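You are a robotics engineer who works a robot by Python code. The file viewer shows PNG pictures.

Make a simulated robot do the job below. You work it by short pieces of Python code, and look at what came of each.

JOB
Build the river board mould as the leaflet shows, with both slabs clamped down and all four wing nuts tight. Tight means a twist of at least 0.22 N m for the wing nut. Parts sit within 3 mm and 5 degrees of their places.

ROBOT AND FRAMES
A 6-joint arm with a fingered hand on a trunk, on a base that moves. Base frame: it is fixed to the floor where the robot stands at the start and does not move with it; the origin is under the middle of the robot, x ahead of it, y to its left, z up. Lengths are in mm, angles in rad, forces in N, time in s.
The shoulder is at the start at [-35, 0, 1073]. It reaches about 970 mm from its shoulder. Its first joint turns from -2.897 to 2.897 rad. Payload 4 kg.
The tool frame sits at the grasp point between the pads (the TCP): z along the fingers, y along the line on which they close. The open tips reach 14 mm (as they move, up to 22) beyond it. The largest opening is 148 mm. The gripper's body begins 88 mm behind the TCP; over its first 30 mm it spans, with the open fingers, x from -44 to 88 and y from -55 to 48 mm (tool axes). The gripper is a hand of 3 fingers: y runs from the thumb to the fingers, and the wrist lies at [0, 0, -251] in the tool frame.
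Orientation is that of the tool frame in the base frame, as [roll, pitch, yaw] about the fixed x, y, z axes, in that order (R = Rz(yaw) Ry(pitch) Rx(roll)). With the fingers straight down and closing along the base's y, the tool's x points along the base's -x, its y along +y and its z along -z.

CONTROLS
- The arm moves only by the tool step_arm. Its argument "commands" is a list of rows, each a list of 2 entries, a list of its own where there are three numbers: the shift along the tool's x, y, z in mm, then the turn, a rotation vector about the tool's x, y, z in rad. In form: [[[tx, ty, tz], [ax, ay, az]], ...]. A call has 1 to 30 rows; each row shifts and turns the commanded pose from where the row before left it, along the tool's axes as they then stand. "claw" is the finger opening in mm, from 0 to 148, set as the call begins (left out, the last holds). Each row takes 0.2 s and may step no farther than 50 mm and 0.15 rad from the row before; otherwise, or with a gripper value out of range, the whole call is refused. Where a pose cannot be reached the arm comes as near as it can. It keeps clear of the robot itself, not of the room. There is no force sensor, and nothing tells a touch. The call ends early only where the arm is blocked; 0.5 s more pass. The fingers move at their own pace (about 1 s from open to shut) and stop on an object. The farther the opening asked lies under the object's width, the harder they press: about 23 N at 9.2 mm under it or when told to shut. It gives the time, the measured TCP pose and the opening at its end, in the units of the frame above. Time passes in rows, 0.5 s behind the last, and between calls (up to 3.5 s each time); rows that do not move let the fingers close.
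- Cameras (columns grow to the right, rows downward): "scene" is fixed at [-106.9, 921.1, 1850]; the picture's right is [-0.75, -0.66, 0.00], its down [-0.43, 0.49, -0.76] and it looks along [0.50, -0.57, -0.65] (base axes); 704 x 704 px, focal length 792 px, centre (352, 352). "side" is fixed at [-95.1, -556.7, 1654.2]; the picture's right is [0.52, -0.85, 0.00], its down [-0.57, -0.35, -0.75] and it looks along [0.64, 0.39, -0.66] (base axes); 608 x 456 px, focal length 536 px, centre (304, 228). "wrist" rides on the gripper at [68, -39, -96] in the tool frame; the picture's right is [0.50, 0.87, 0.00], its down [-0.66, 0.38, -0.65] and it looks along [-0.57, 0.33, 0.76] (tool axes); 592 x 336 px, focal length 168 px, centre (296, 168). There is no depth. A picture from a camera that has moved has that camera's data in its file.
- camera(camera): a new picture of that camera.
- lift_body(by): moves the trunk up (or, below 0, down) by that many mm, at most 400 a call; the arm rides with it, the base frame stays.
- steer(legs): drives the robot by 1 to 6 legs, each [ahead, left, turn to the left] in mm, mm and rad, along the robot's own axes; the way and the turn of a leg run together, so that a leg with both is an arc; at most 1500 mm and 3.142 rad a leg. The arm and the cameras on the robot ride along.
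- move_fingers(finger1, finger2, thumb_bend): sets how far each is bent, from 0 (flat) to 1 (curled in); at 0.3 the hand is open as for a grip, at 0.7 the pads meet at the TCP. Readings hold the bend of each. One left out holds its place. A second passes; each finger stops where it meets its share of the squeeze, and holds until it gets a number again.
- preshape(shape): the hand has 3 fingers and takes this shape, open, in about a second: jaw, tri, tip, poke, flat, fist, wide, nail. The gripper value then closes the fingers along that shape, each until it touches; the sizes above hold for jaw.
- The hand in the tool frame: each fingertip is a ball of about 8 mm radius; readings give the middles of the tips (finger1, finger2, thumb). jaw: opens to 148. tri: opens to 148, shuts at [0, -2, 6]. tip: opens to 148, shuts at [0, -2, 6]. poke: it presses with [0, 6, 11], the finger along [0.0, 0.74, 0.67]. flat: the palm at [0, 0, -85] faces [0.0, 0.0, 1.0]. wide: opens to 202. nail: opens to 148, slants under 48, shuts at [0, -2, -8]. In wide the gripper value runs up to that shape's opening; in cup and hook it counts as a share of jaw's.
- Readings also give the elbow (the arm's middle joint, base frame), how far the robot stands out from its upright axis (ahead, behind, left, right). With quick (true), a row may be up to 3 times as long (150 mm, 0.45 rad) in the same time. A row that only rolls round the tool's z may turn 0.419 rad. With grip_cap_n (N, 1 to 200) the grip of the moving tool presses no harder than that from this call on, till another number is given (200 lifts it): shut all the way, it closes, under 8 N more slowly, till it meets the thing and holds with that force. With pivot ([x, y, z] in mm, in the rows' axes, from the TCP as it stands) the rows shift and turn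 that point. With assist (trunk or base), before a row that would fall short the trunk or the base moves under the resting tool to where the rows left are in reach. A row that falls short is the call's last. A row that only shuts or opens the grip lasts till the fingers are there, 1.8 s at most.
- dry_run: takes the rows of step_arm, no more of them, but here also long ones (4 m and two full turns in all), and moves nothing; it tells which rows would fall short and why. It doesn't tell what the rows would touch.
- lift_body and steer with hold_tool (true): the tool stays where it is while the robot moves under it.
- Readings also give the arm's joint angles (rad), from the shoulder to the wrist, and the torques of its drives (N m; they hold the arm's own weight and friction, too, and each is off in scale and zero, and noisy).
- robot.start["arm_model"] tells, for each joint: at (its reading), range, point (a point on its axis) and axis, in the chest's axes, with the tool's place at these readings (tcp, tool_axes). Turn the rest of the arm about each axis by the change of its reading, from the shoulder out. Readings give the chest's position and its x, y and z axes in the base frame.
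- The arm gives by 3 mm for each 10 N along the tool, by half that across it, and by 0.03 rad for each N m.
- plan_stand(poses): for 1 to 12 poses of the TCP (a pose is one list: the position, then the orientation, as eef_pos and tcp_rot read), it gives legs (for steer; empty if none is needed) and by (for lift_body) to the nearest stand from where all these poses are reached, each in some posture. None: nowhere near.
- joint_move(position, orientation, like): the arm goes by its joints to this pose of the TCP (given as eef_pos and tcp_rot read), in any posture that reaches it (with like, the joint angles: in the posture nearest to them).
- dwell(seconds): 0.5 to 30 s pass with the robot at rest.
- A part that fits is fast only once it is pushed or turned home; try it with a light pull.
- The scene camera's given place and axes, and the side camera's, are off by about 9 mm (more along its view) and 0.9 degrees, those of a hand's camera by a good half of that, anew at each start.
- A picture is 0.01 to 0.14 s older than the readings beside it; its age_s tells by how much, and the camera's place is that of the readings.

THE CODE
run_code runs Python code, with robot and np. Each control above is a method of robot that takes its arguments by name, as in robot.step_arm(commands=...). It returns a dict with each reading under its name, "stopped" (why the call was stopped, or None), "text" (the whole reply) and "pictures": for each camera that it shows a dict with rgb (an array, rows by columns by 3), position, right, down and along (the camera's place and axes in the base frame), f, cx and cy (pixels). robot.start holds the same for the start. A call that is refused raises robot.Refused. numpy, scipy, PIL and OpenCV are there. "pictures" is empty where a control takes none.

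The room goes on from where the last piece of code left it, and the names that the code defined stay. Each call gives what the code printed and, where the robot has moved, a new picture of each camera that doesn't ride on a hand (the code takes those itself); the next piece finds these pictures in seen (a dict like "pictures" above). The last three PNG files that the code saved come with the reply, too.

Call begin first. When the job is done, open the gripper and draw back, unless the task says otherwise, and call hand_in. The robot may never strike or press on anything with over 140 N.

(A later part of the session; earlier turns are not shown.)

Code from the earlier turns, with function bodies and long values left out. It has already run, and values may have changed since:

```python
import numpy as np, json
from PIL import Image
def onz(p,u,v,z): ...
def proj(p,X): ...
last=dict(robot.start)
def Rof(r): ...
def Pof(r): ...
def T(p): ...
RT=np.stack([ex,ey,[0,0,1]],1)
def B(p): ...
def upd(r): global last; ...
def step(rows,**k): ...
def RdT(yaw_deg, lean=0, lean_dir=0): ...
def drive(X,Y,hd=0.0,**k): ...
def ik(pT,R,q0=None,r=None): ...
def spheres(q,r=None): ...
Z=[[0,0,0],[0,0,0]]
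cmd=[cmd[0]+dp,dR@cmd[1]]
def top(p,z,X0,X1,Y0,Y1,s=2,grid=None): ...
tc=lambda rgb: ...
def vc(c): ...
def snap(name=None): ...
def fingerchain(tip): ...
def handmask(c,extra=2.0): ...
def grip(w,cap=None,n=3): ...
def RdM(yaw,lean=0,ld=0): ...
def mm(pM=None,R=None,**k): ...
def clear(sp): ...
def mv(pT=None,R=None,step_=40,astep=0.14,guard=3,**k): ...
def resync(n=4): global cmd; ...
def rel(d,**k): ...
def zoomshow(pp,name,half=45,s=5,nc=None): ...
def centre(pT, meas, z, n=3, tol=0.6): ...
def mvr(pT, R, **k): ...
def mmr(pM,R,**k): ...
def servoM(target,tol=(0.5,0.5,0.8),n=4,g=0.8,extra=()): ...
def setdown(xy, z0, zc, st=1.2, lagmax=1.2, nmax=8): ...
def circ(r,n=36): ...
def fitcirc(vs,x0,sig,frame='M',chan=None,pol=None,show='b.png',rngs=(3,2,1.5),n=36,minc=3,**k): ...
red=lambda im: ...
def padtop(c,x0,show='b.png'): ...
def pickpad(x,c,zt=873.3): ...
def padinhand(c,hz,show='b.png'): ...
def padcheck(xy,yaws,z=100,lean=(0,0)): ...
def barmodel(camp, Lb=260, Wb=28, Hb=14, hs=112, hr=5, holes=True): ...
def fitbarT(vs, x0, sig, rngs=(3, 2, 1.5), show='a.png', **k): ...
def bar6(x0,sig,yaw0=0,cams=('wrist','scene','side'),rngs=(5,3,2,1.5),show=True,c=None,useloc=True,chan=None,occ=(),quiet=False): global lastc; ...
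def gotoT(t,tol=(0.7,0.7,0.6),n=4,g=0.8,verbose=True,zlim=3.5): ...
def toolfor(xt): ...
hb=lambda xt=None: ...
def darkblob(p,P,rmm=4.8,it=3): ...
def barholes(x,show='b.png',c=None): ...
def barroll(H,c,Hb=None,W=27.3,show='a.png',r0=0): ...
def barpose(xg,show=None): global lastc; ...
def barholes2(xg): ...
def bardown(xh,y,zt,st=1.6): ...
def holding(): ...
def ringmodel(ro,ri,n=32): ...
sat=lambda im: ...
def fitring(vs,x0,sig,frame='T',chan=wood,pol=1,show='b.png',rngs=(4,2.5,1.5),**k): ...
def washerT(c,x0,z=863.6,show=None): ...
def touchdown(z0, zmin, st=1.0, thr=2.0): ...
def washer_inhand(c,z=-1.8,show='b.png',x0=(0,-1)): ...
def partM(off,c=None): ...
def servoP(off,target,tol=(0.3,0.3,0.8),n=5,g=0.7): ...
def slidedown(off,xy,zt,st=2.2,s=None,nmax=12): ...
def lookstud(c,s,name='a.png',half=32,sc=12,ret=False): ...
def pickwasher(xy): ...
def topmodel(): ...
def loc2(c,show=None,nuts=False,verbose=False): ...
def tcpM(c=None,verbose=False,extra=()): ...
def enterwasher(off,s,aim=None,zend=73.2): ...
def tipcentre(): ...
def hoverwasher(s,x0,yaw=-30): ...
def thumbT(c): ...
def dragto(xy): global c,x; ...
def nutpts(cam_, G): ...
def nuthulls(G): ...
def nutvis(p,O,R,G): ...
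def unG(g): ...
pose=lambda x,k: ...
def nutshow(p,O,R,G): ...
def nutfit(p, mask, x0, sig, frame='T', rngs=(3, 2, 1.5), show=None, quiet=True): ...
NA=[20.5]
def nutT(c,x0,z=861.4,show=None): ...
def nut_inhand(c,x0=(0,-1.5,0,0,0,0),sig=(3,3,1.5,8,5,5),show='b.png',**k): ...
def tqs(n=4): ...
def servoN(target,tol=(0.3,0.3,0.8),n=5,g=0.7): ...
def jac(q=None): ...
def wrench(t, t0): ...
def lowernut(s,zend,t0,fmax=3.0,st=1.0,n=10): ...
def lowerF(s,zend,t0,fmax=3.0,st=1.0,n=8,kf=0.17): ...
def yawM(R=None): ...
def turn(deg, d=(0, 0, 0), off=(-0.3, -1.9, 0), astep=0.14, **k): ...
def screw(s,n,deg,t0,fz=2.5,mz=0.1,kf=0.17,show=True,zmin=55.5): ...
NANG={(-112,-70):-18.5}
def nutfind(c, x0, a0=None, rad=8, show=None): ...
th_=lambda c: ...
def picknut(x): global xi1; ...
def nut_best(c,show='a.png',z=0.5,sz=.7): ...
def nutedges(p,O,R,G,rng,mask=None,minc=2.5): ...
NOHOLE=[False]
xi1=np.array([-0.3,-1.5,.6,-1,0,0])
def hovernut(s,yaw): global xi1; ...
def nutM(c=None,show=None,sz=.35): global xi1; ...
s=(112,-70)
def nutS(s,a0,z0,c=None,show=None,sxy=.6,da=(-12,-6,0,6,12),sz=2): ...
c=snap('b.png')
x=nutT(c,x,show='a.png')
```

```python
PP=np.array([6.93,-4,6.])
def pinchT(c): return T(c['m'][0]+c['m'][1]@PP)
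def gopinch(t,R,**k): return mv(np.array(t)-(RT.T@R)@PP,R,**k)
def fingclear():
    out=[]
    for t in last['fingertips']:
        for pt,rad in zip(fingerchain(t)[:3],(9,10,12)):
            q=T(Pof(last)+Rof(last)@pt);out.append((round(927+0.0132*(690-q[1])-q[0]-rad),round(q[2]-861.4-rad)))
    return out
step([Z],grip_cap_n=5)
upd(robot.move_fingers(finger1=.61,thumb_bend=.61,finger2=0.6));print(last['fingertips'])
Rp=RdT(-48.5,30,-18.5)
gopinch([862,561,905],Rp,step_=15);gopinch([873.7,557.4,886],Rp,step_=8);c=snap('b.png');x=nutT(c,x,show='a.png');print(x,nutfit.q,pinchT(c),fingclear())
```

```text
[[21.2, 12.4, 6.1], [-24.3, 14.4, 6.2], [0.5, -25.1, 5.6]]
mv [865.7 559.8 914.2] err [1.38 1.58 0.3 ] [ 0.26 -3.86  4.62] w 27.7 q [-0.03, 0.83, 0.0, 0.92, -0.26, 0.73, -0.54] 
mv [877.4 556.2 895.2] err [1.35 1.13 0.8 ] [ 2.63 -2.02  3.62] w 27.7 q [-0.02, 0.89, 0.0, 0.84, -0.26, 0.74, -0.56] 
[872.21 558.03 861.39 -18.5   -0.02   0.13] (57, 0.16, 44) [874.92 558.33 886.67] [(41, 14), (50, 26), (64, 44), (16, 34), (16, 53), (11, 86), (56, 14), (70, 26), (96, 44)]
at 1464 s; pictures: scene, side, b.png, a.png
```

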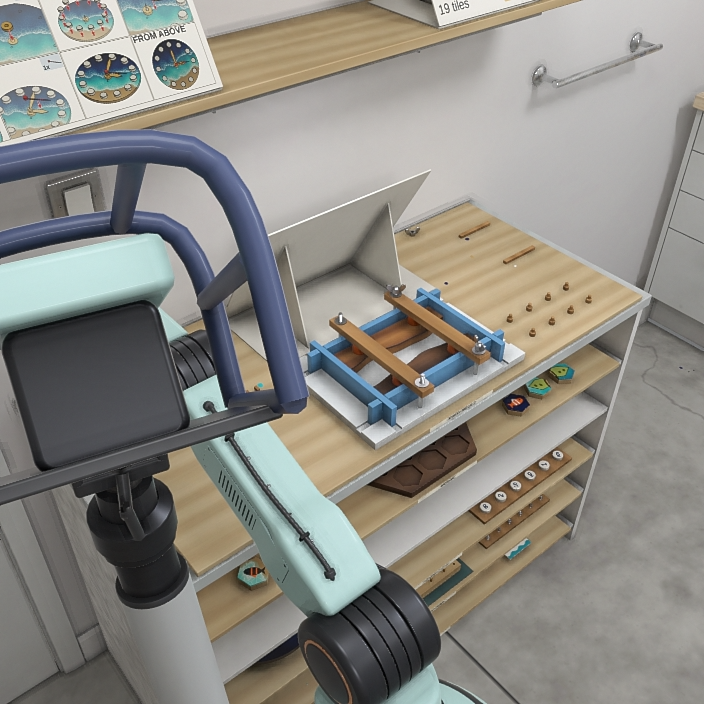

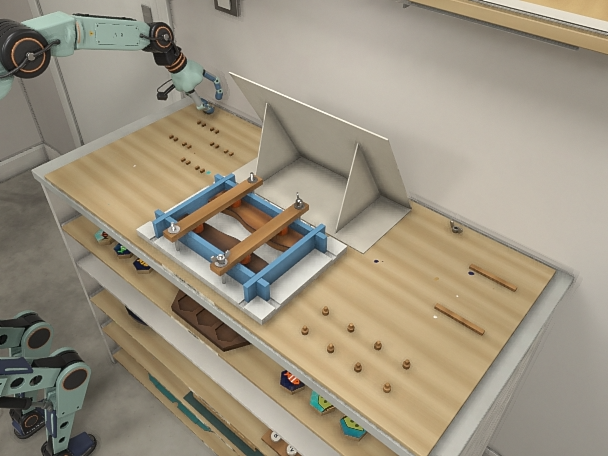

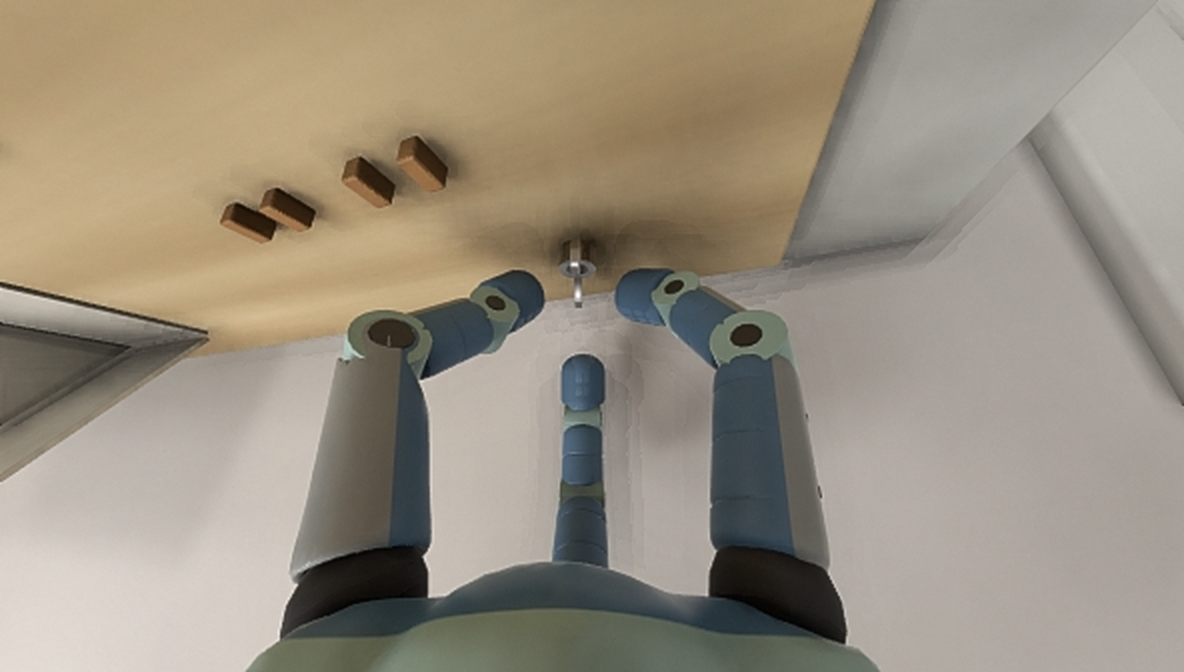

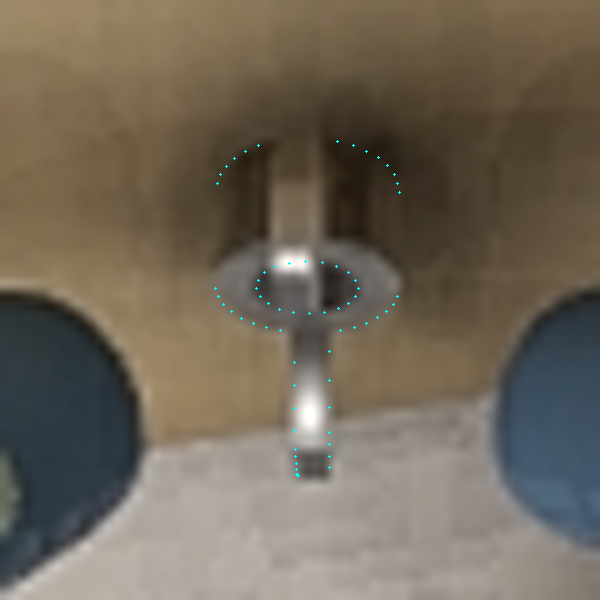

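```python
def pinchdown(x,z=875):
    for k in range(3):
        c=snap();xx=nutT(c,x);e=np.r_[xx[:2],z]-pinchT(c);e[0]=0.5*(xx[0]+x[0])-pinchT(c)[0];print('  off',e,xx)
        if np.abs(e).max()<.8: break
        mv(T(cmd[0])+e*[.8,.8,.9],quiet=True,step_=4)
pinchdown(np.array([873.2,557.6]))
upd(robot.move_fingers(finger1=.63,thumb_bend=.63));print(last['fingertips'])
zc=T(cmd[0])[2];c=touchdown(0,zc-9,thr=1.8);print(pinchT(c));x=nutT(c,x,show='a.png');print(x,nutfit.q)
```

```text
off [ -2.21  -0.27 -11.67] [872.2  558.06 861.39 -18.59  -0.02   0.14]
  off [-1.12  0.31  0.17] [871.02 558.61 861.38 -18.38   0.01   0.17]
  off [ 0.61  0.41 -0.95] [871.27 558.   861.39 -18.99  -0.07   0.21]
[[18.1, 10.0, 5.9], [-23.0, 13.7, 6.1], [0.6, -20.6, 6.4]]
  cmd 883.0 at [876.2  555.84 883.77] dtq -0.0 [5.9, 6.1, 6.4]
  cmd 882.0 at [876.39 555.3  883.04] dtq -0.3 [5.9, 6.1, 6.4]
  cmd 881.0 at [875.47 556.15 882.82] dtq 1.8 [5.9, 6.1, 5.8]
[871.76 557.37 873.61]
[872.17 558.92 861.39 -21.7   -0.02   0.14] (52, 0.38, 25)
at 1470 s; pictures: scene, side, a.png
```

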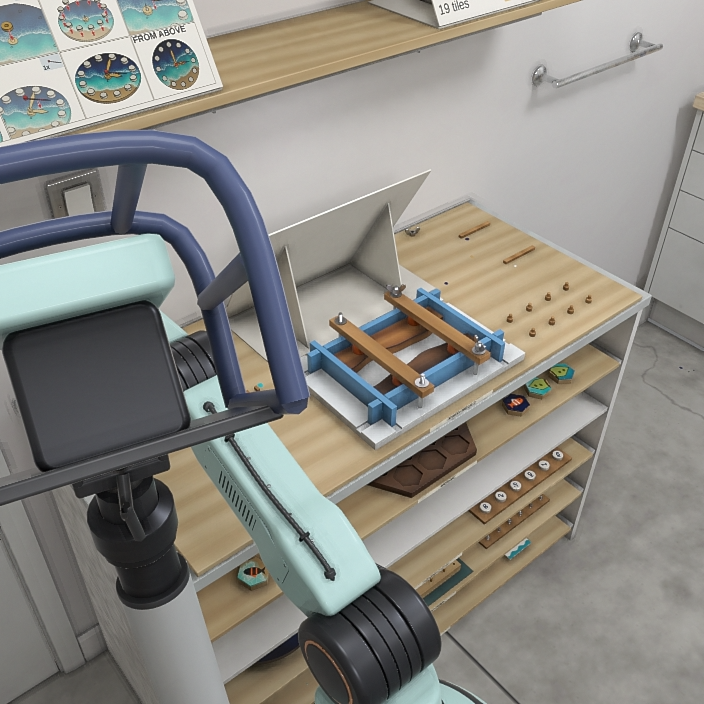

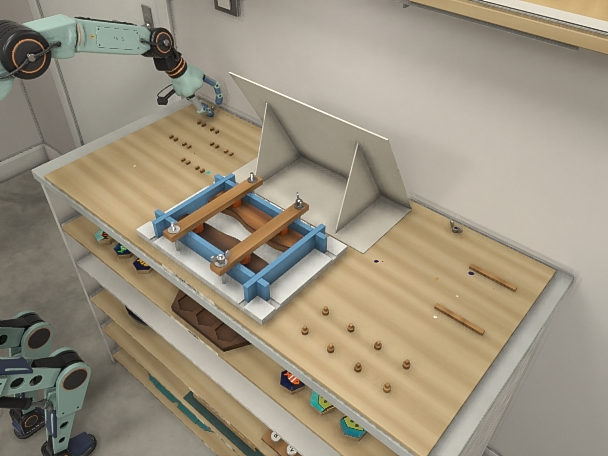

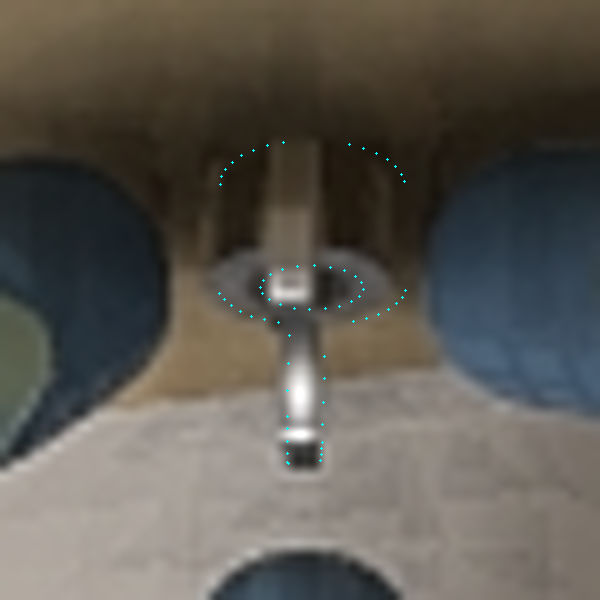

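```python
res=[]
for dz in (0,1,2,3):
    xx=nutfit(vc(c),handmask(c,1),[871.3-2.4*dz,558+0.8*dz,861.4+dz,-18.5,0,0],[3,3,1.5,1,.3,.3],rngs=(2.5,1.5,1.5));print(xx,nutfit.q);res.append((nutfit.q[2],xx,nutfit.view))
zoomshow([max(res,key=lambda r:r[0])[2]],'a.png',half=30,s=10)
print([T(c['m'][0]+c['m'][1]@np.array(t)) for t in last['fingertips']])
```

```text
[873.81 557.31 860.48 -19.01  -0.13   0.01] (54, 0.21, 34)
[873.15 557.51 860.78 -18.97  -0.13   0.02] (54, 0.22, 33)
[860.86 561.92 866.1  -18.31   0.1   -0.23] (51, 0.29, 32)
[860.53 562.06 866.27 -18.07   0.09  -0.2 ] (52, 0.28, 34)
[array([875.08, 574.93, 872.35]), array([900.47, 548.28, 891.  ]), array([864.82, 540.59, 873.07])]
at 1470 s; pictures: a.png
```

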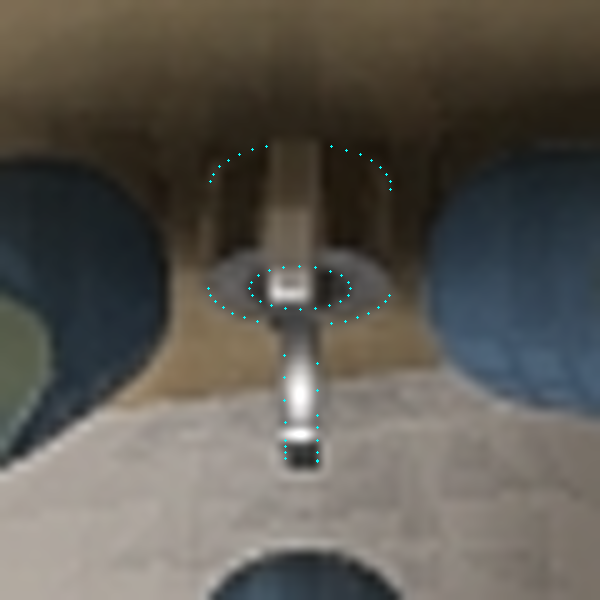

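```python
p=vc(c);xx=res[0][1];uv=proj(p,B(xx[:3]+[0,0,9]))
for z in (869.5,870.5,871.5,872.5): print(z,T(onz(p,uv[0],uv[1],z)))
c=touchdown(0,T(cmd[0])[2]-1.1,thr=1.8);print(pinchT(c))
```

```text
869.5 [873.76 557.32 869.5 ]
870.5 [871.74 558.05 870.5 ]
871.5 [869.73 558.78 871.5 ]
872.5 [867.71 559.51 872.5 ]
  cmd 880.0 at [876.64 556.36 880.66] dtq 2.6 [5.9, 6.1, 6.0]
[872.94 557.58 871.45]
at 1472 s; pictures: scene, side
```

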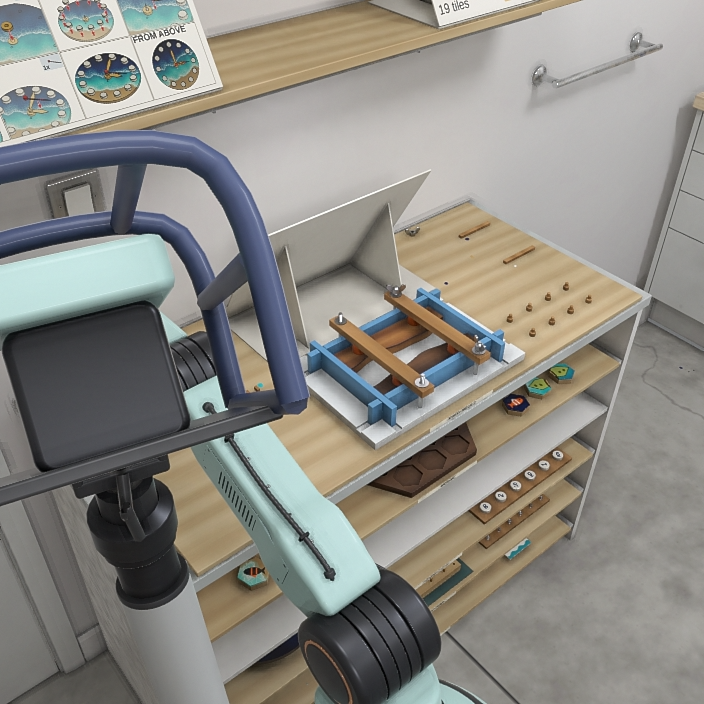

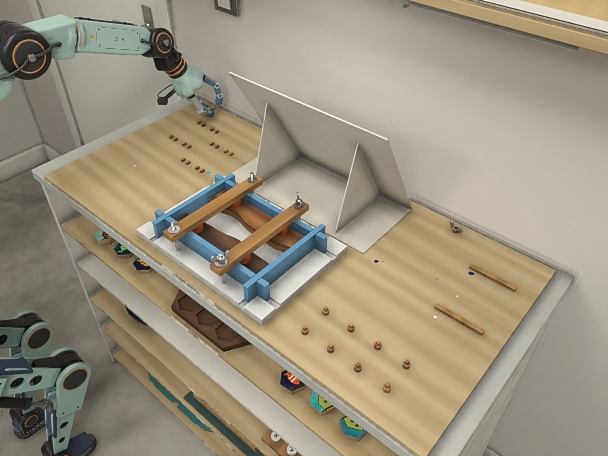

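```python
r=upd(robot.move_fingers(finger1=.7,thumb_bend=.7));step([Z]*2);print(last['fingertips'],last['bend'],last['width'])
c0=snap()
mv(T(cmd[0])+[-1,0.3,7],quiet=True,step_=2.5);c=snap();print(last['fingertips'],last['bend'],pinchT(c))
zoomshow([(tc(k['rgb']),PP[None]+[0,0,-3]) for k in (c0,c)],'a.png',half=40,s=7)
```

```text
[[12.2, 6.8, 6.8], [-23.0, 13.7, 6.1], [-0.6, -18.3, 5.9]] [0.66, 0.6, 0.65] 13.7
[[7.6, 4.3, 5.6], [-23.0, 13.7, 6.1], [0.1, -18.2, 7.1]] [0.69, 0.6, 0.65] [871.74 557.92 877.77]
at 1475 s; pictures: scene, side, a.png
```

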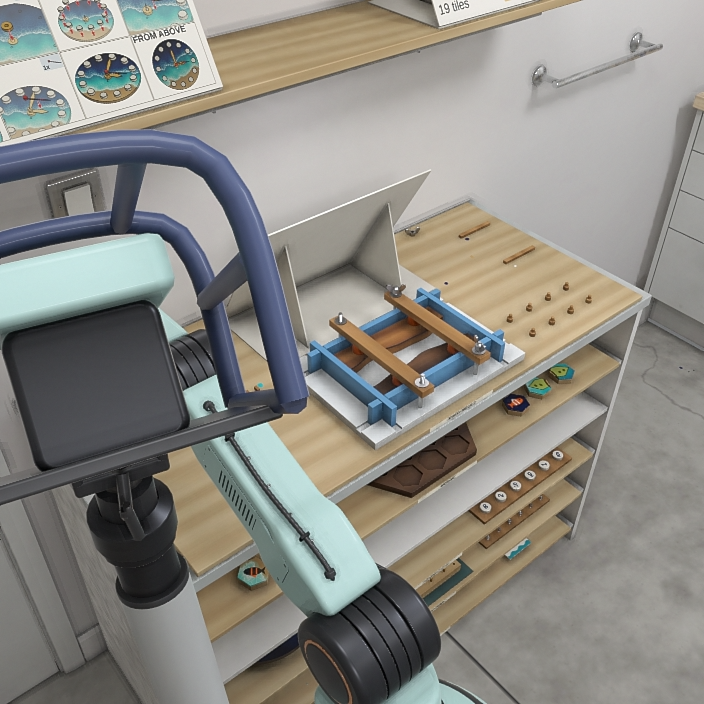

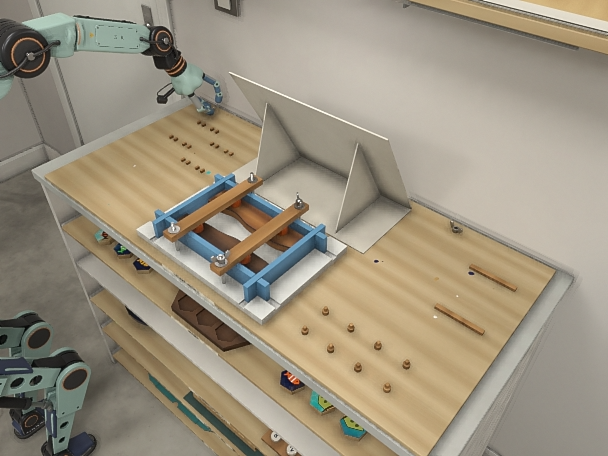

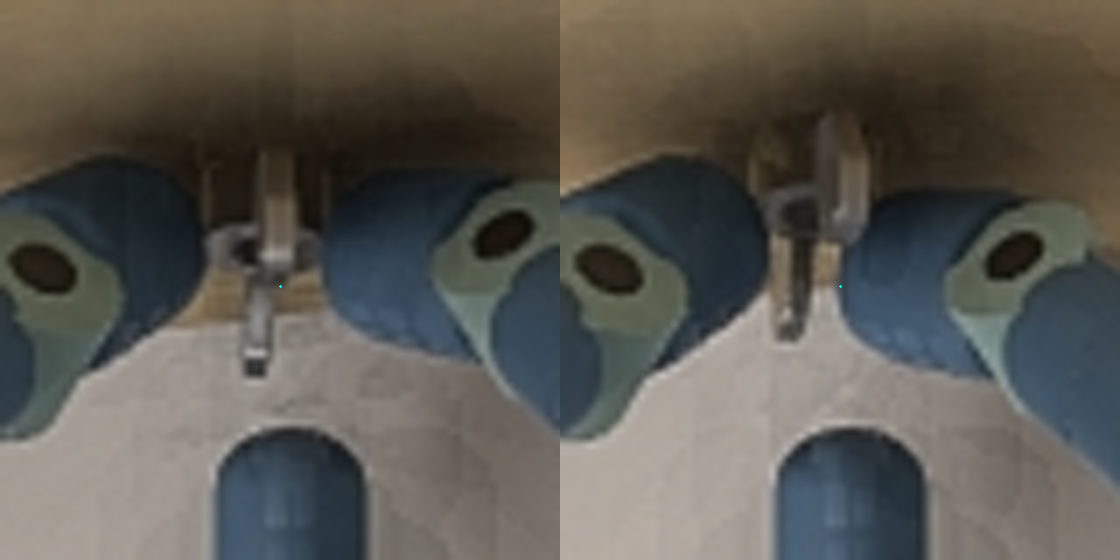

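```python
upd(robot.move_fingers(finger1=.62,thumb_bend=.62));mv(T(cmd[0])+[-10,3,10],quiet=True,step_=5);c=snap()
def nutmulti(c,x0,dxs=(-4,0,4),dys=(-3,0,3),das=(-15,0,15),show='a.png'):
    best=None;p=vc(c);m=handmask(c,1)
    for dx in dxs:
      for dy in dys:
        for da in das:
            try: x=nutfit(p,m,[x0[0]+dx,x0[1]+dy,861.4,x0[3]+da,0,0],[3,3,.05,8,.3,.3],rngs=(2.5,1.5))
            except Exception: continue
            if best is None or nutfit.q[2]>best[0]: best=(nutfit.q[2],x,nutfit.q,nutfit.view)
    nutfit.q=best[2];nutfit.view=best[3];NA[0]=best[1][3]
    if show: zoomshow([best[3]],show,half=30,s=10)
    return best[1]
x=nutmulti(c,[872,556,861.4,-22]);print(x,nutfit.q,pinchT(c))
```

```text
[872.24 554.47 861.4  -34.02  -0.03  -0.1 ] (49, 0.09, 47) [862.1  560.63 887.21]
at 1478 s; pictures: scene, side, a.png
```

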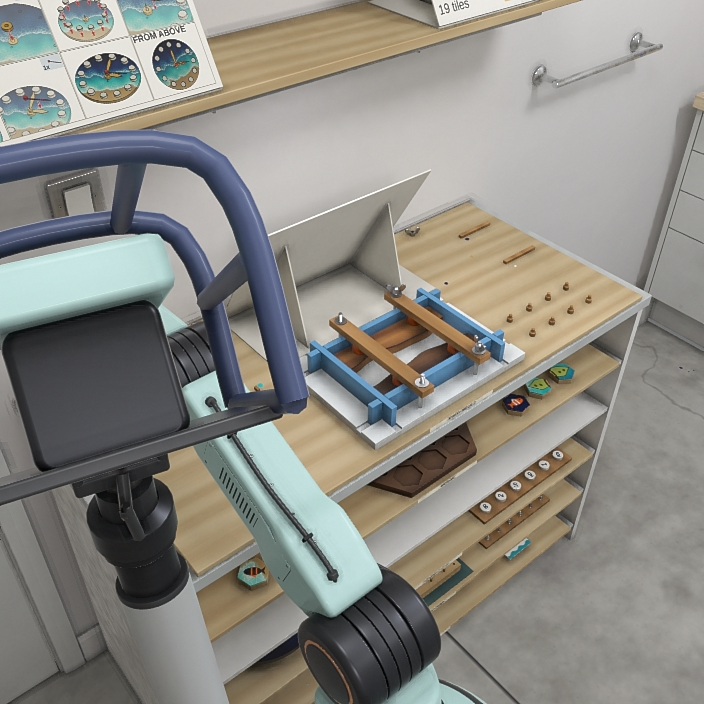

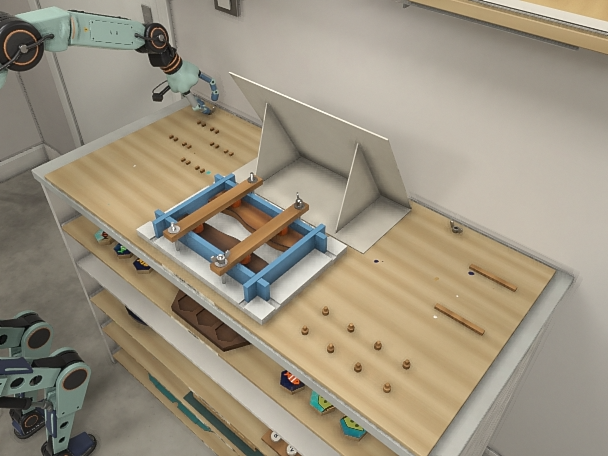

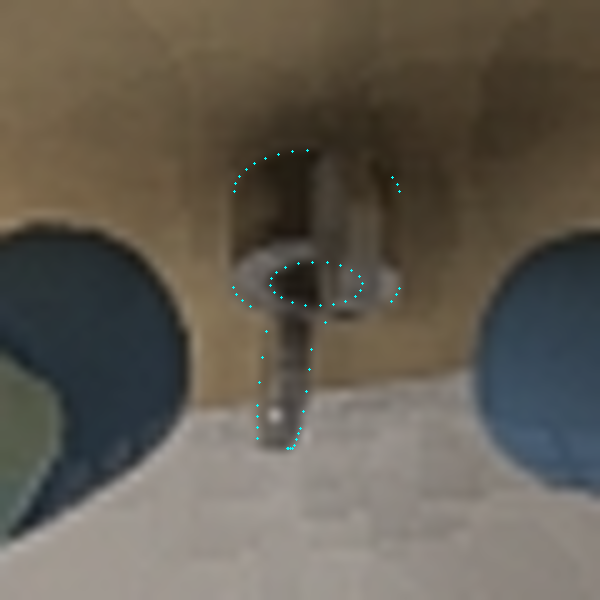

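```python
PP=np.array([4.1,-2.4,6.])
upd(robot.move_fingers(finger1=.64,thumb_bend=.64,finger2=.55))
def wingpt(x,sg=-1,r=14.0,h=13.5): return np.array([x[0]+sg*r*np.cos(np.radians(x[3])),x[1]+sg*r*np.sin(np.radians(x[3])),861.4+h])
Rp=RdT(-64,28,-34);gopinch(wingpt(x)+[0,0,14],Rp,step_=6);print(fingclear())
for k in range(3):
    c=snap();x=nutmulti(c,x,dxs=(-2,2),dys=(-1.5,1.5),das=(0,));e=wingpt(x)-pinchT(c);print(x,nutfit.q,e)
    if np.abs(e).max()<1: break
    mv(T(cmd[0])+e*[.8,.8,.85],quiet=True,step_=4)
c=snap();zoomshow([(tc(c['rgb']),PP[None])],'b.png',half=40,s=7)
```

```text
mv [861.8 561.6 896.4] err [1.12 1.08 0.37] [-2.92  1.    1.79] w 18.3 q [-0.07, 0.93, 0.0, 0.76, -0.39, 0.92, -0.2] 
[(52, 16), (56, 28), (62, 46), (29, 38), (29, 57), (26, 89), (71, 16), (85, 29), (112, 46)]
[871.54 554.7  861.39 -32.3    0.05   0.15] (59, 0.13, 48) [ -1.9   -0.56 -14.57]
[871.15 554.48 861.39 -32.55  -0.01   0.12] (52, 0.18, 32) [-0.9   1.34 -0.99]
[871.86 554.66 861.39 -33.72   0.05   0.14] (57, 0.15, 40) [ 0.2  -0.76 -0.56]
at 1481 s; pictures: scene, side, a.png, b.png
```

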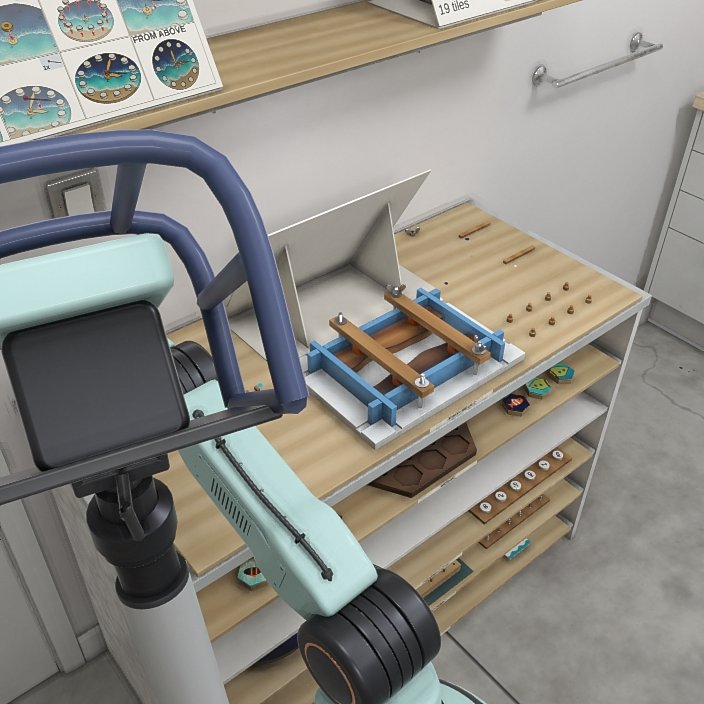

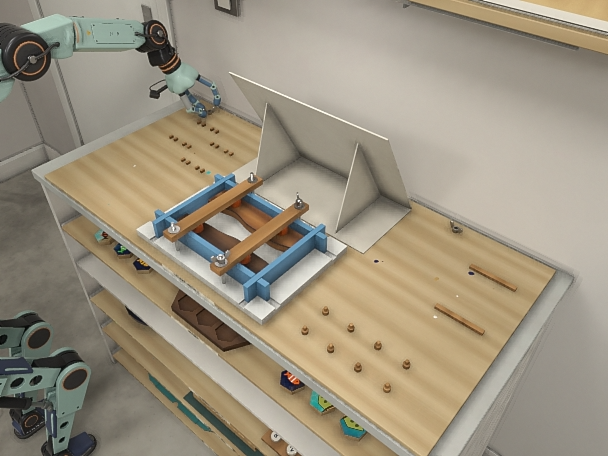

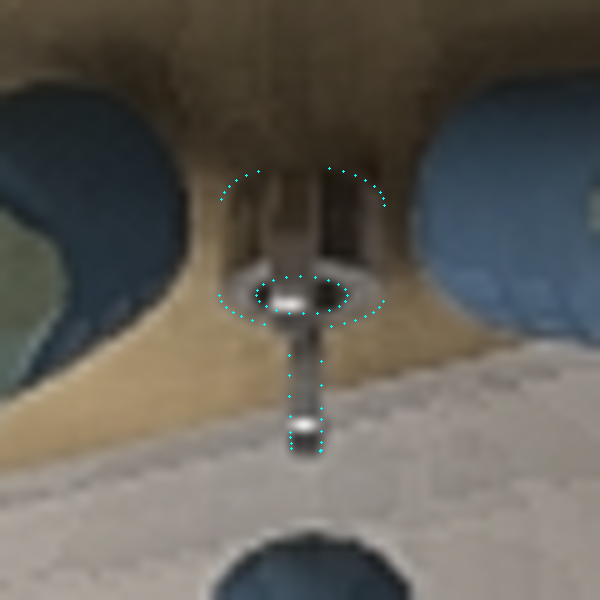

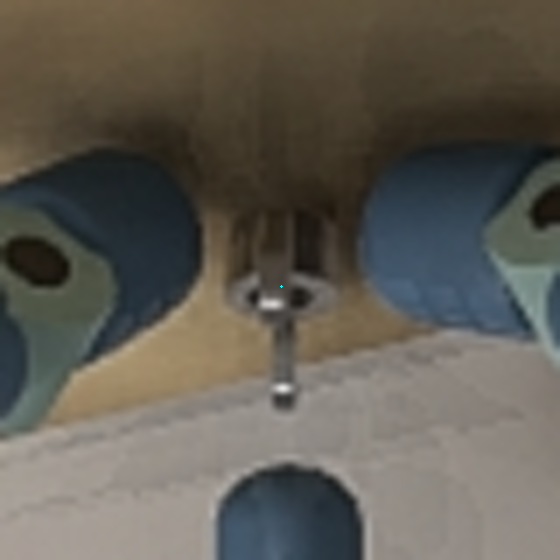

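```python
upd(robot.move_fingers(finger1=.66,thumb_bend=.66))
mv(T(cmd[0])+[0,-0.5,-1.8],quiet=True,step_=2)
r=upd(robot.move_fingers(finger1=.76,thumb_bend=.76));step([Z]*3);print(last['fingertips'],last['bend'],last['width'])
c0=snap()
mv(T(cmd[0])+[-3,2,5],quiet=True,step_=2.5);c=snap();print(last['fingertips'],last['bend'],pinchT(c))
zoomshow([(tc(k['rgb']),PP[None]+[0,0,-3]) for k in (c0,c)],'a.png',half=40,s=7)
```

```text
[[6.9, 5.9, 2.7], [-30.9, 17.9, 5.8], [0.0, -8.3, 5.2]] [0.71, 0.55, 0.69] 0.2
[[6.9, 5.9, 2.7], [-30.9, 17.9, 5.8], [0.0, -8.3, 5.2]] [0.71, 0.55, 0.69] [856.41 564.34 877.66]
at 1486 s; pictures: scene, side, a.png
```

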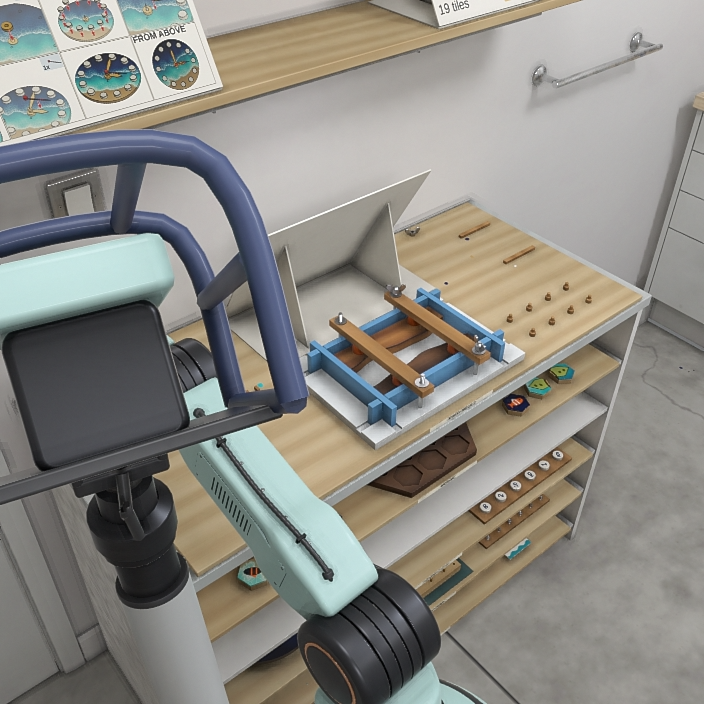

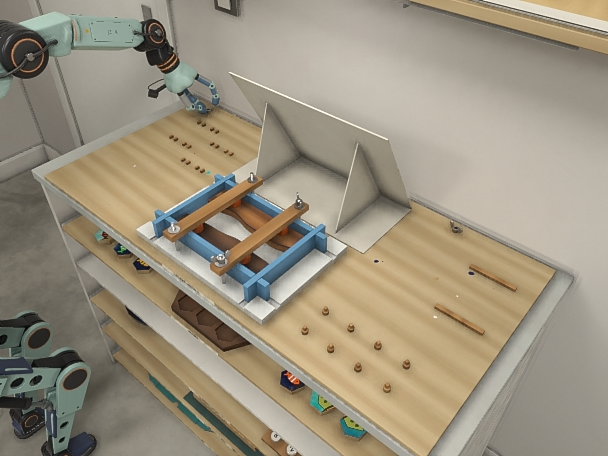

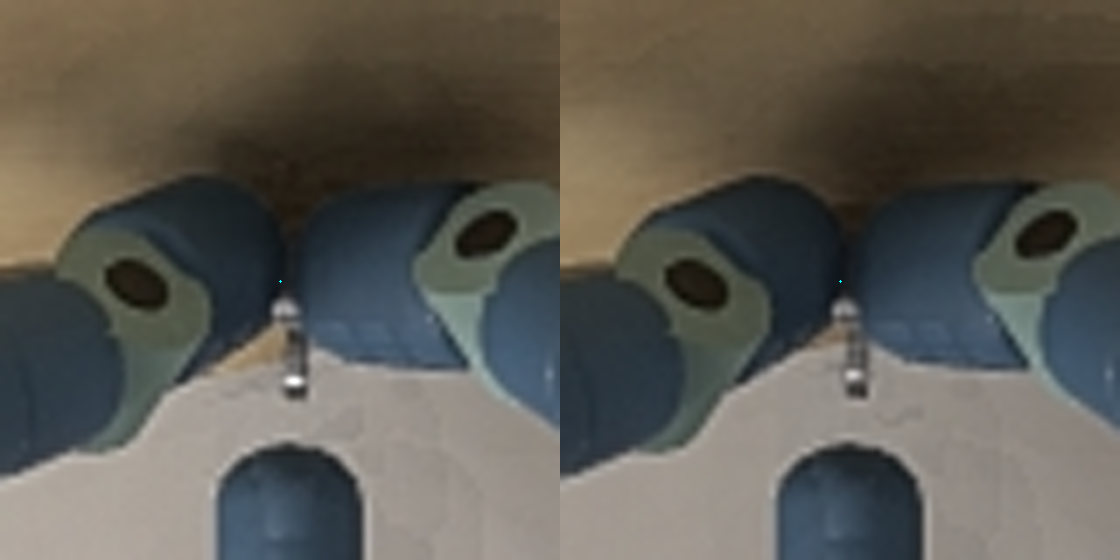

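```python
z_hold=T(cmd[0])[2];vs=[]
for d in ([-20,18,1],[-60,0,0],[-70,0,0],[-75,-10,0]):
    mv(T(cmd[0])+d,quiet=True,step_=8);c=snap();print(pinchT(c),last['fingertips']);vs.append((tc(c['rgb']),PP[None]+[0,0,-3]))
zoomshow(vs,'a.png',half=40,s=5,nc=4)
```

```text
[836.66 581.98 879.01] [[6.9, 5.9, 2.7], [-30.9, 17.9, 5.8], [0.0, -8.3, 5.2]]
[775.79 581.95 879.01] [[6.9, 5.9, 2.7], [-30.9, 17.9, 5.8], [0.0, -8.3, 5.2]]
[707.05 582.67 879.74] [[6.9, 5.9, 2.7], [-30.9, 17.9, 5.8], [0.0, -8.3, 5.2]]
[632.32 573.33 878.26] [[6.9, 5.9, 2.7], [-30.9, 17.9, 5.8], [0.0, -8.3, 5.2]]
at 1494 s; pictures: scene, side, a.png
```

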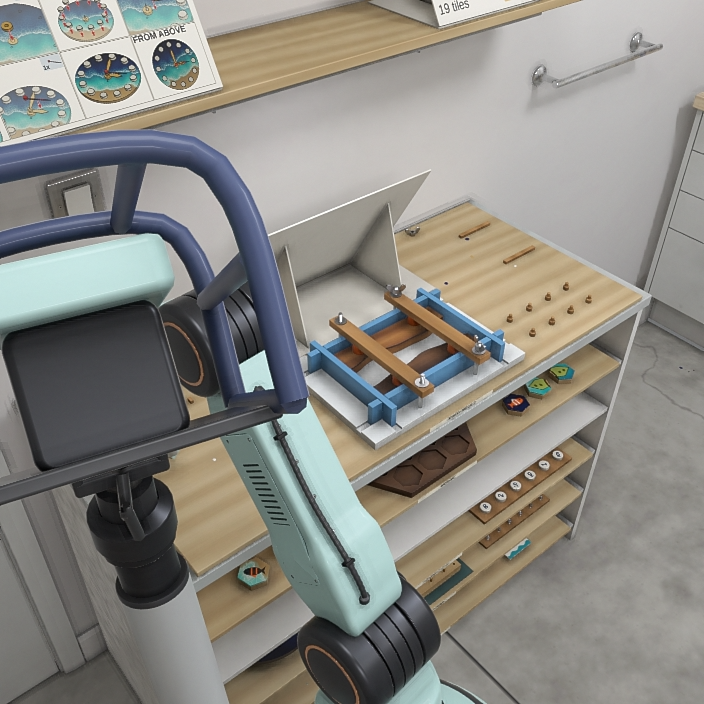

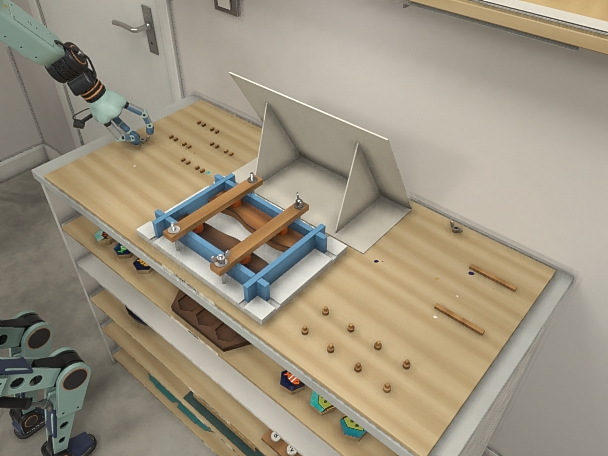

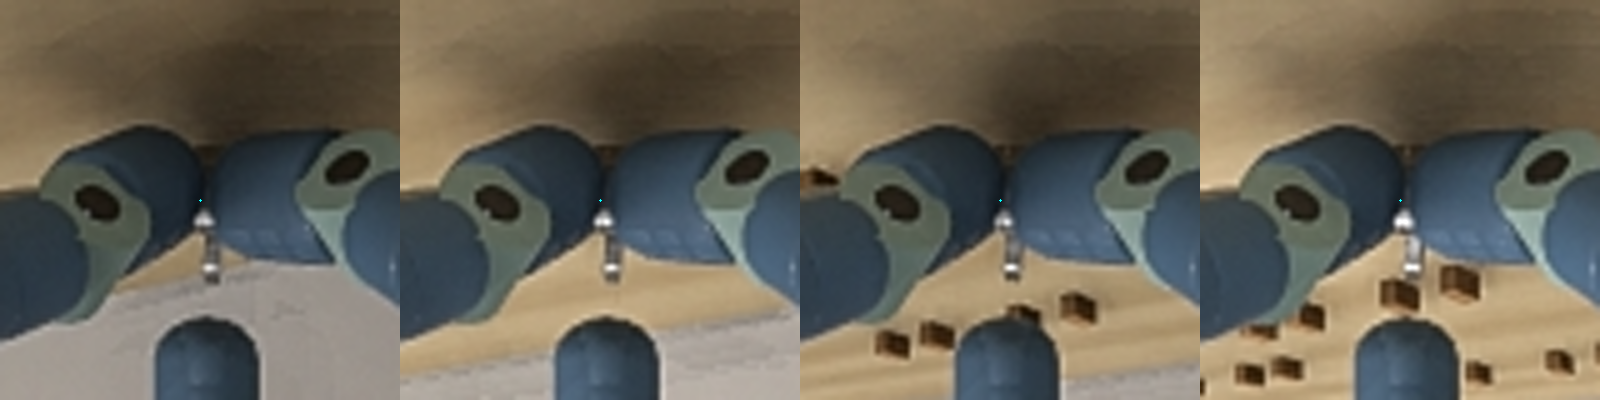

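```python
mv(T(cmd[0])+[0,-15,-3],quiet=True,step_=3)
c=touchdown(0,T(cmd[0])[2]-7,thr=1.0);pt=pinchT(c);print(pt)
upd(robot.move_fingers(finger1=.665,thumb_bend=.665));mv(T(cmd[0])+[-3,2,4],quiet=True,step_=2);upd(robot.move_fingers(finger1=.62,thumb_bend=.62))
mv(T(cmd[0])+[-5,3,30],quiet=True,step_=8)
g=pt[:2]+14*np.array([np.cos(np.radians(-34)),np.sin(np.radians(-34))])
upd(robot.preshape(shape='jaw'));grip(70,200)
mv([g[0],g[1],905],RdT(-10),quiet=True);mv([g[0],g[1],895],quiet=True);c=snap('b.png');x=nutmulti(c,[g[0],g[1],861.4,-34]);print(x,nutfit.q)
```

```text
cmd 883.4 at [633.13 557.89 882.84] dtq -0.1 [2.7, 5.8, 5.2]
  cmd 882.4 at [633.78 557.65 881.69] dtq -0.3 [2.7, 5.8, 5.2]
  cmd 881.4 at [632.54 557.58 881.52] dtq -0.2 [2.7, 5.8, 5.2]
  cmd 880.4 at [632.93 557.38 880.08] dtq -0.1 [2.7, 5.8, 5.2]
  cmd 879.4 at [632.86 558.66 879.74] dtq 0.8 [2.7, 5.8, 5.2]
  cmd 878.4 at [632.21 558.61 878.02] dtq 1.5 [2.1, 5.8, 4.9]
[631.05 559.33 870.49]
grip 69.9 [[37.5, 20.7, 6.6], [-37.1, 21.2, 6.1], [0.0, -41.9, 6.0]] 
[646.65 551.38 861.4  -31.67  -0.12   0.04] (80, 0.08, 78)
at 1510 s; pictures: scene, side, b.png, a.png
```

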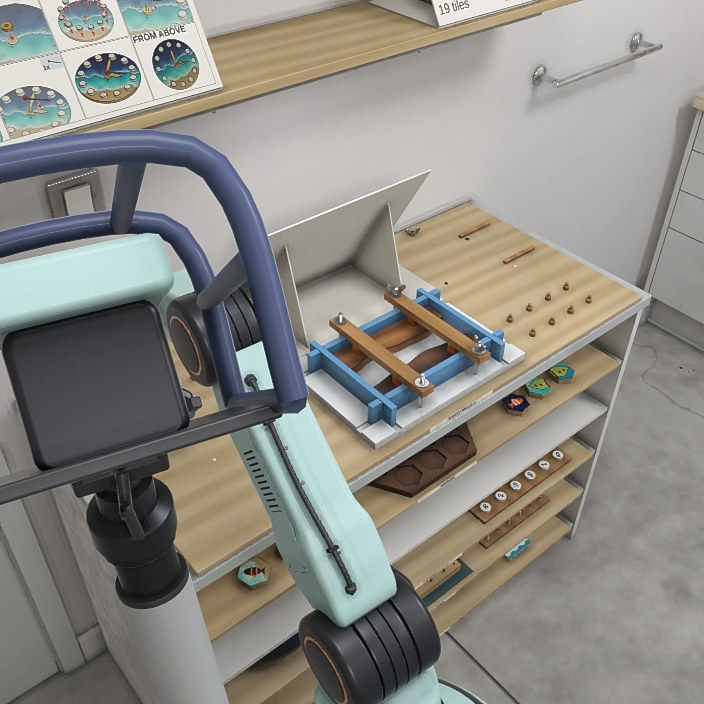

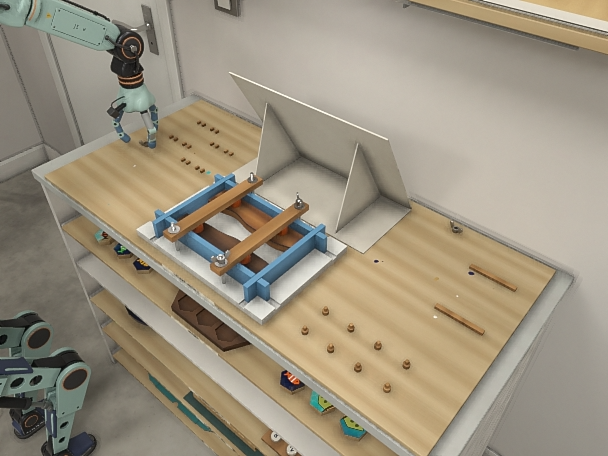

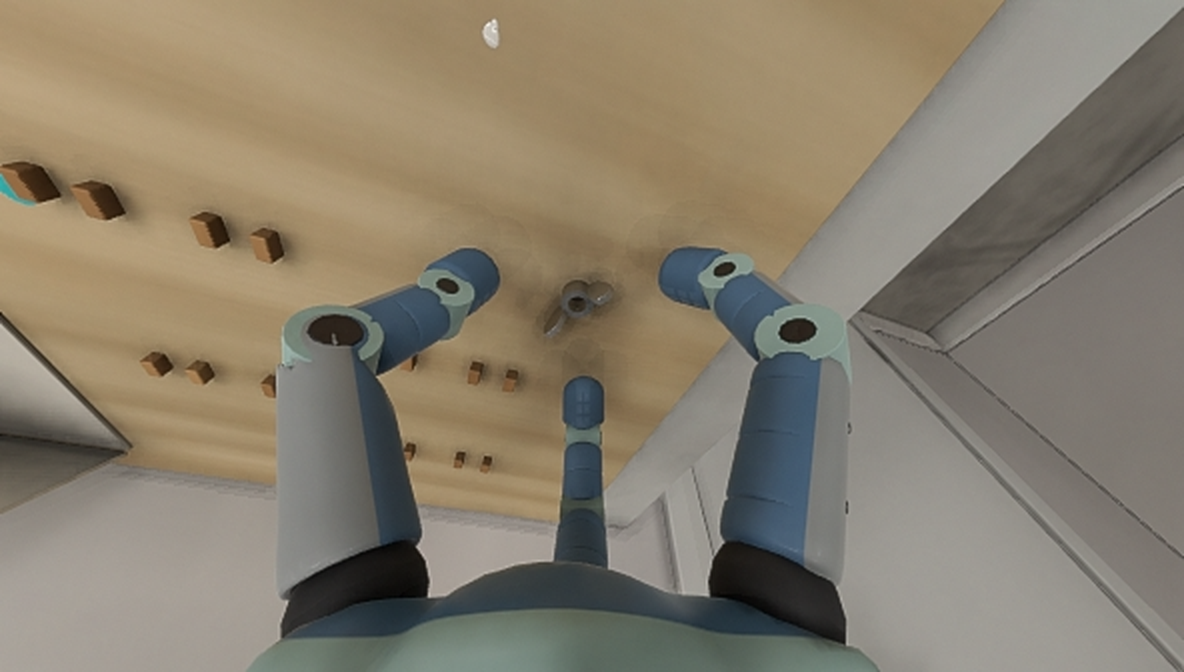

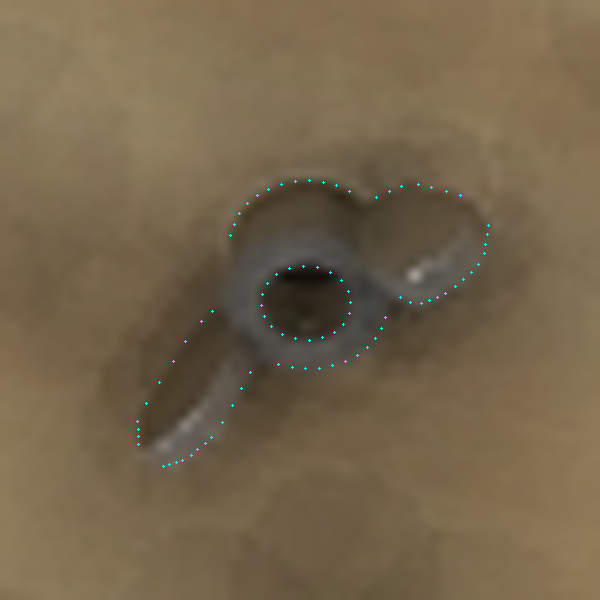

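```python
picknut(x)
```

```text
grip 37.3 [[24.0, 13.7, -7.5], [-23.7, 13.5, -8.4], [0.4, -28.1, -8.7]] 
[646.25 551.59 861.4  -31.83  -0.18   0.11] (75, 0.09, 66)
  offset [-1.07 -1.09 -3.83]
  offset [-0.69 -0.27 -1.49]
  cmd 864.2 at [647.53 552.09 862.82] dtq 0.1 [-7.5, -8.4, -8.7]
  cmd 863.2 at [647.53 553.08 861.87] dtq -0.8 [-7.5, -8.4, -8.7]
  cmd 862.2 at [647.59 553.14 861.64] dtq 0.4 [-7.5, -8.4, -8.7]
  cmd 861.2 at [647.57 553.13 861.46] dtq 2.2 [-7.5, -8.4, -8.7]
nut [-0.17 -1.44  1.11 -0.88  0.47  0.97] sd [0.39 0.15 0.41 0.26 0.36 0.54] (78, 0.12, 70)
nut [ 0.5  -1.56  0.96 -5.49 -0.45  2.  ] sd [0.25 0.13 0.27 0.24 0.45 0.49] (55, 0.16, 44)
11.5 [[10.5, 6.9, -7.7], [-10.0, 5.9, -9.4], [0.1, -14.6, -8.8]]
nut [ 0.84 -1.6   0.03 -5.49 -1.79  2.34] sd [0.47 0.18 0.53 0.31 0.58 0.63] (56, 0.18, 43)
at 1524 s; pictures: scene, side, a.png
```

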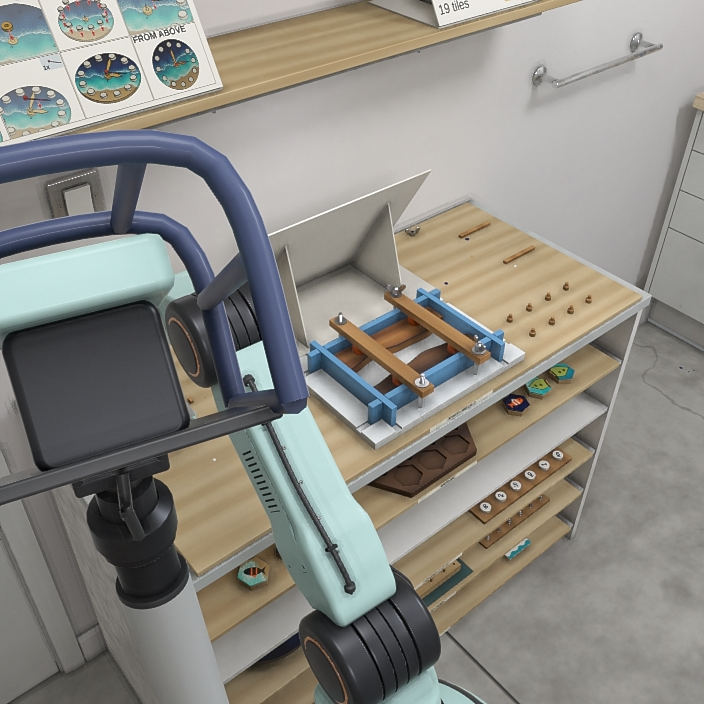

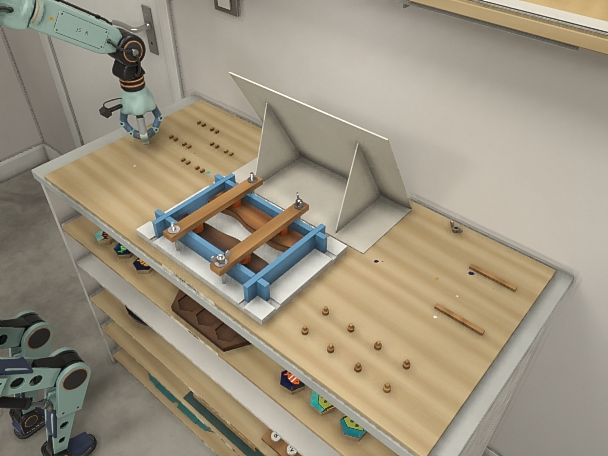

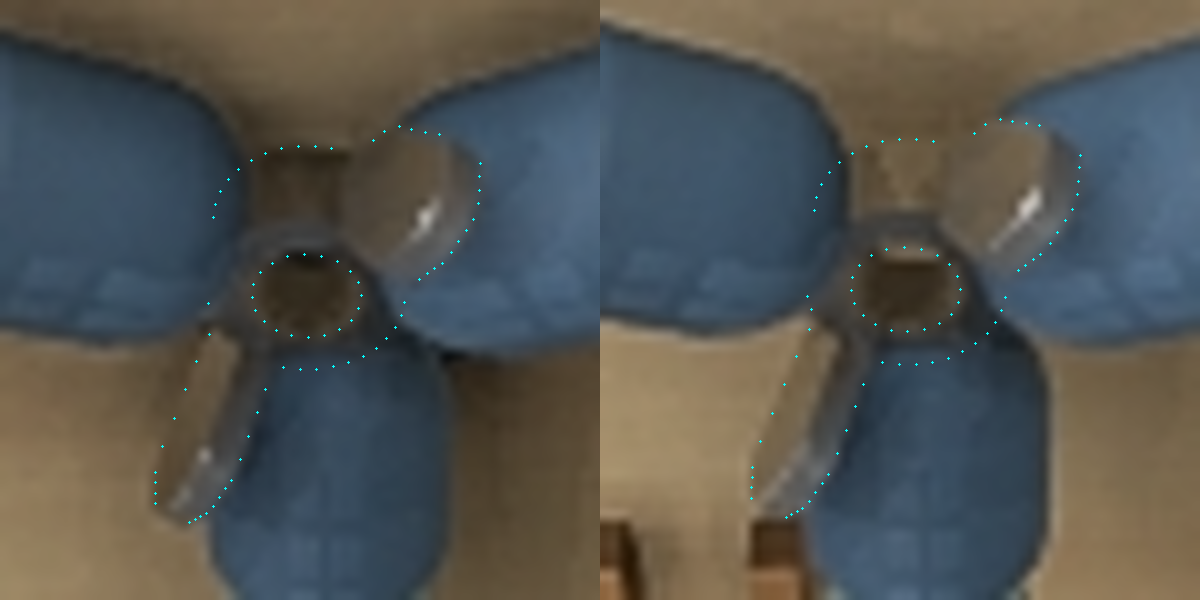

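```python
mv([600,540,940],step_=20,quiet=True); mv([520,520,1020],RdT(0),step_=30,quiet=True)
drive(110,90); resync()
def hovernut(s,yaw):
    global xi1
    mmr([s[0],s[1],120],RdM(yaw),step_=25,quiet=True);mm([s[0],s[1],92],step_=10,quiet=True)
    p,c=tcpM();print(p,last['width'],last['fingertips']);xi1=nut_inhand(c,[xi1[0],xi1[1],.5,xi1[3],0,0],sig=(2,2,.5,8,2,2),show='b.png',quiet=False,rngs=(2,1.5,1.5))
    lookstud(c,s,half=45,sc=8)
s=(112,70);hovernut(s,55)
```

```text
base [109.379, 96.847, 0.011] None
t 1530.8 T [ 519.8   40.2 1019.5] z-axis [-0.004, 0.004, -1.0] yaw 0.6 w 11.0 q [0.15, 0.077, 0.0, 1.81, 0.033, 1.082, -1.731] stopped None
resync [-0.87 -0.01 -0.09 -0.15 -0.36 -1.05] [0.48 0.57 0.45 1.48 1.49 3.26]
[111.55  70.76  92.13] 11.1 [[12.4, 5.5, -8.0], [-10.0, 6.1, -7.3], [0.1, -14.6, -8.8]]
nut [ 0.98 -1.54  0.6  -4.13 -1.06 -0.18] sd [0.36 0.17 0.4  0.24 0.59 0.53] (53, 0.13, 45)
at 1538 s; pictures: scene, side, b.png, a.png
```

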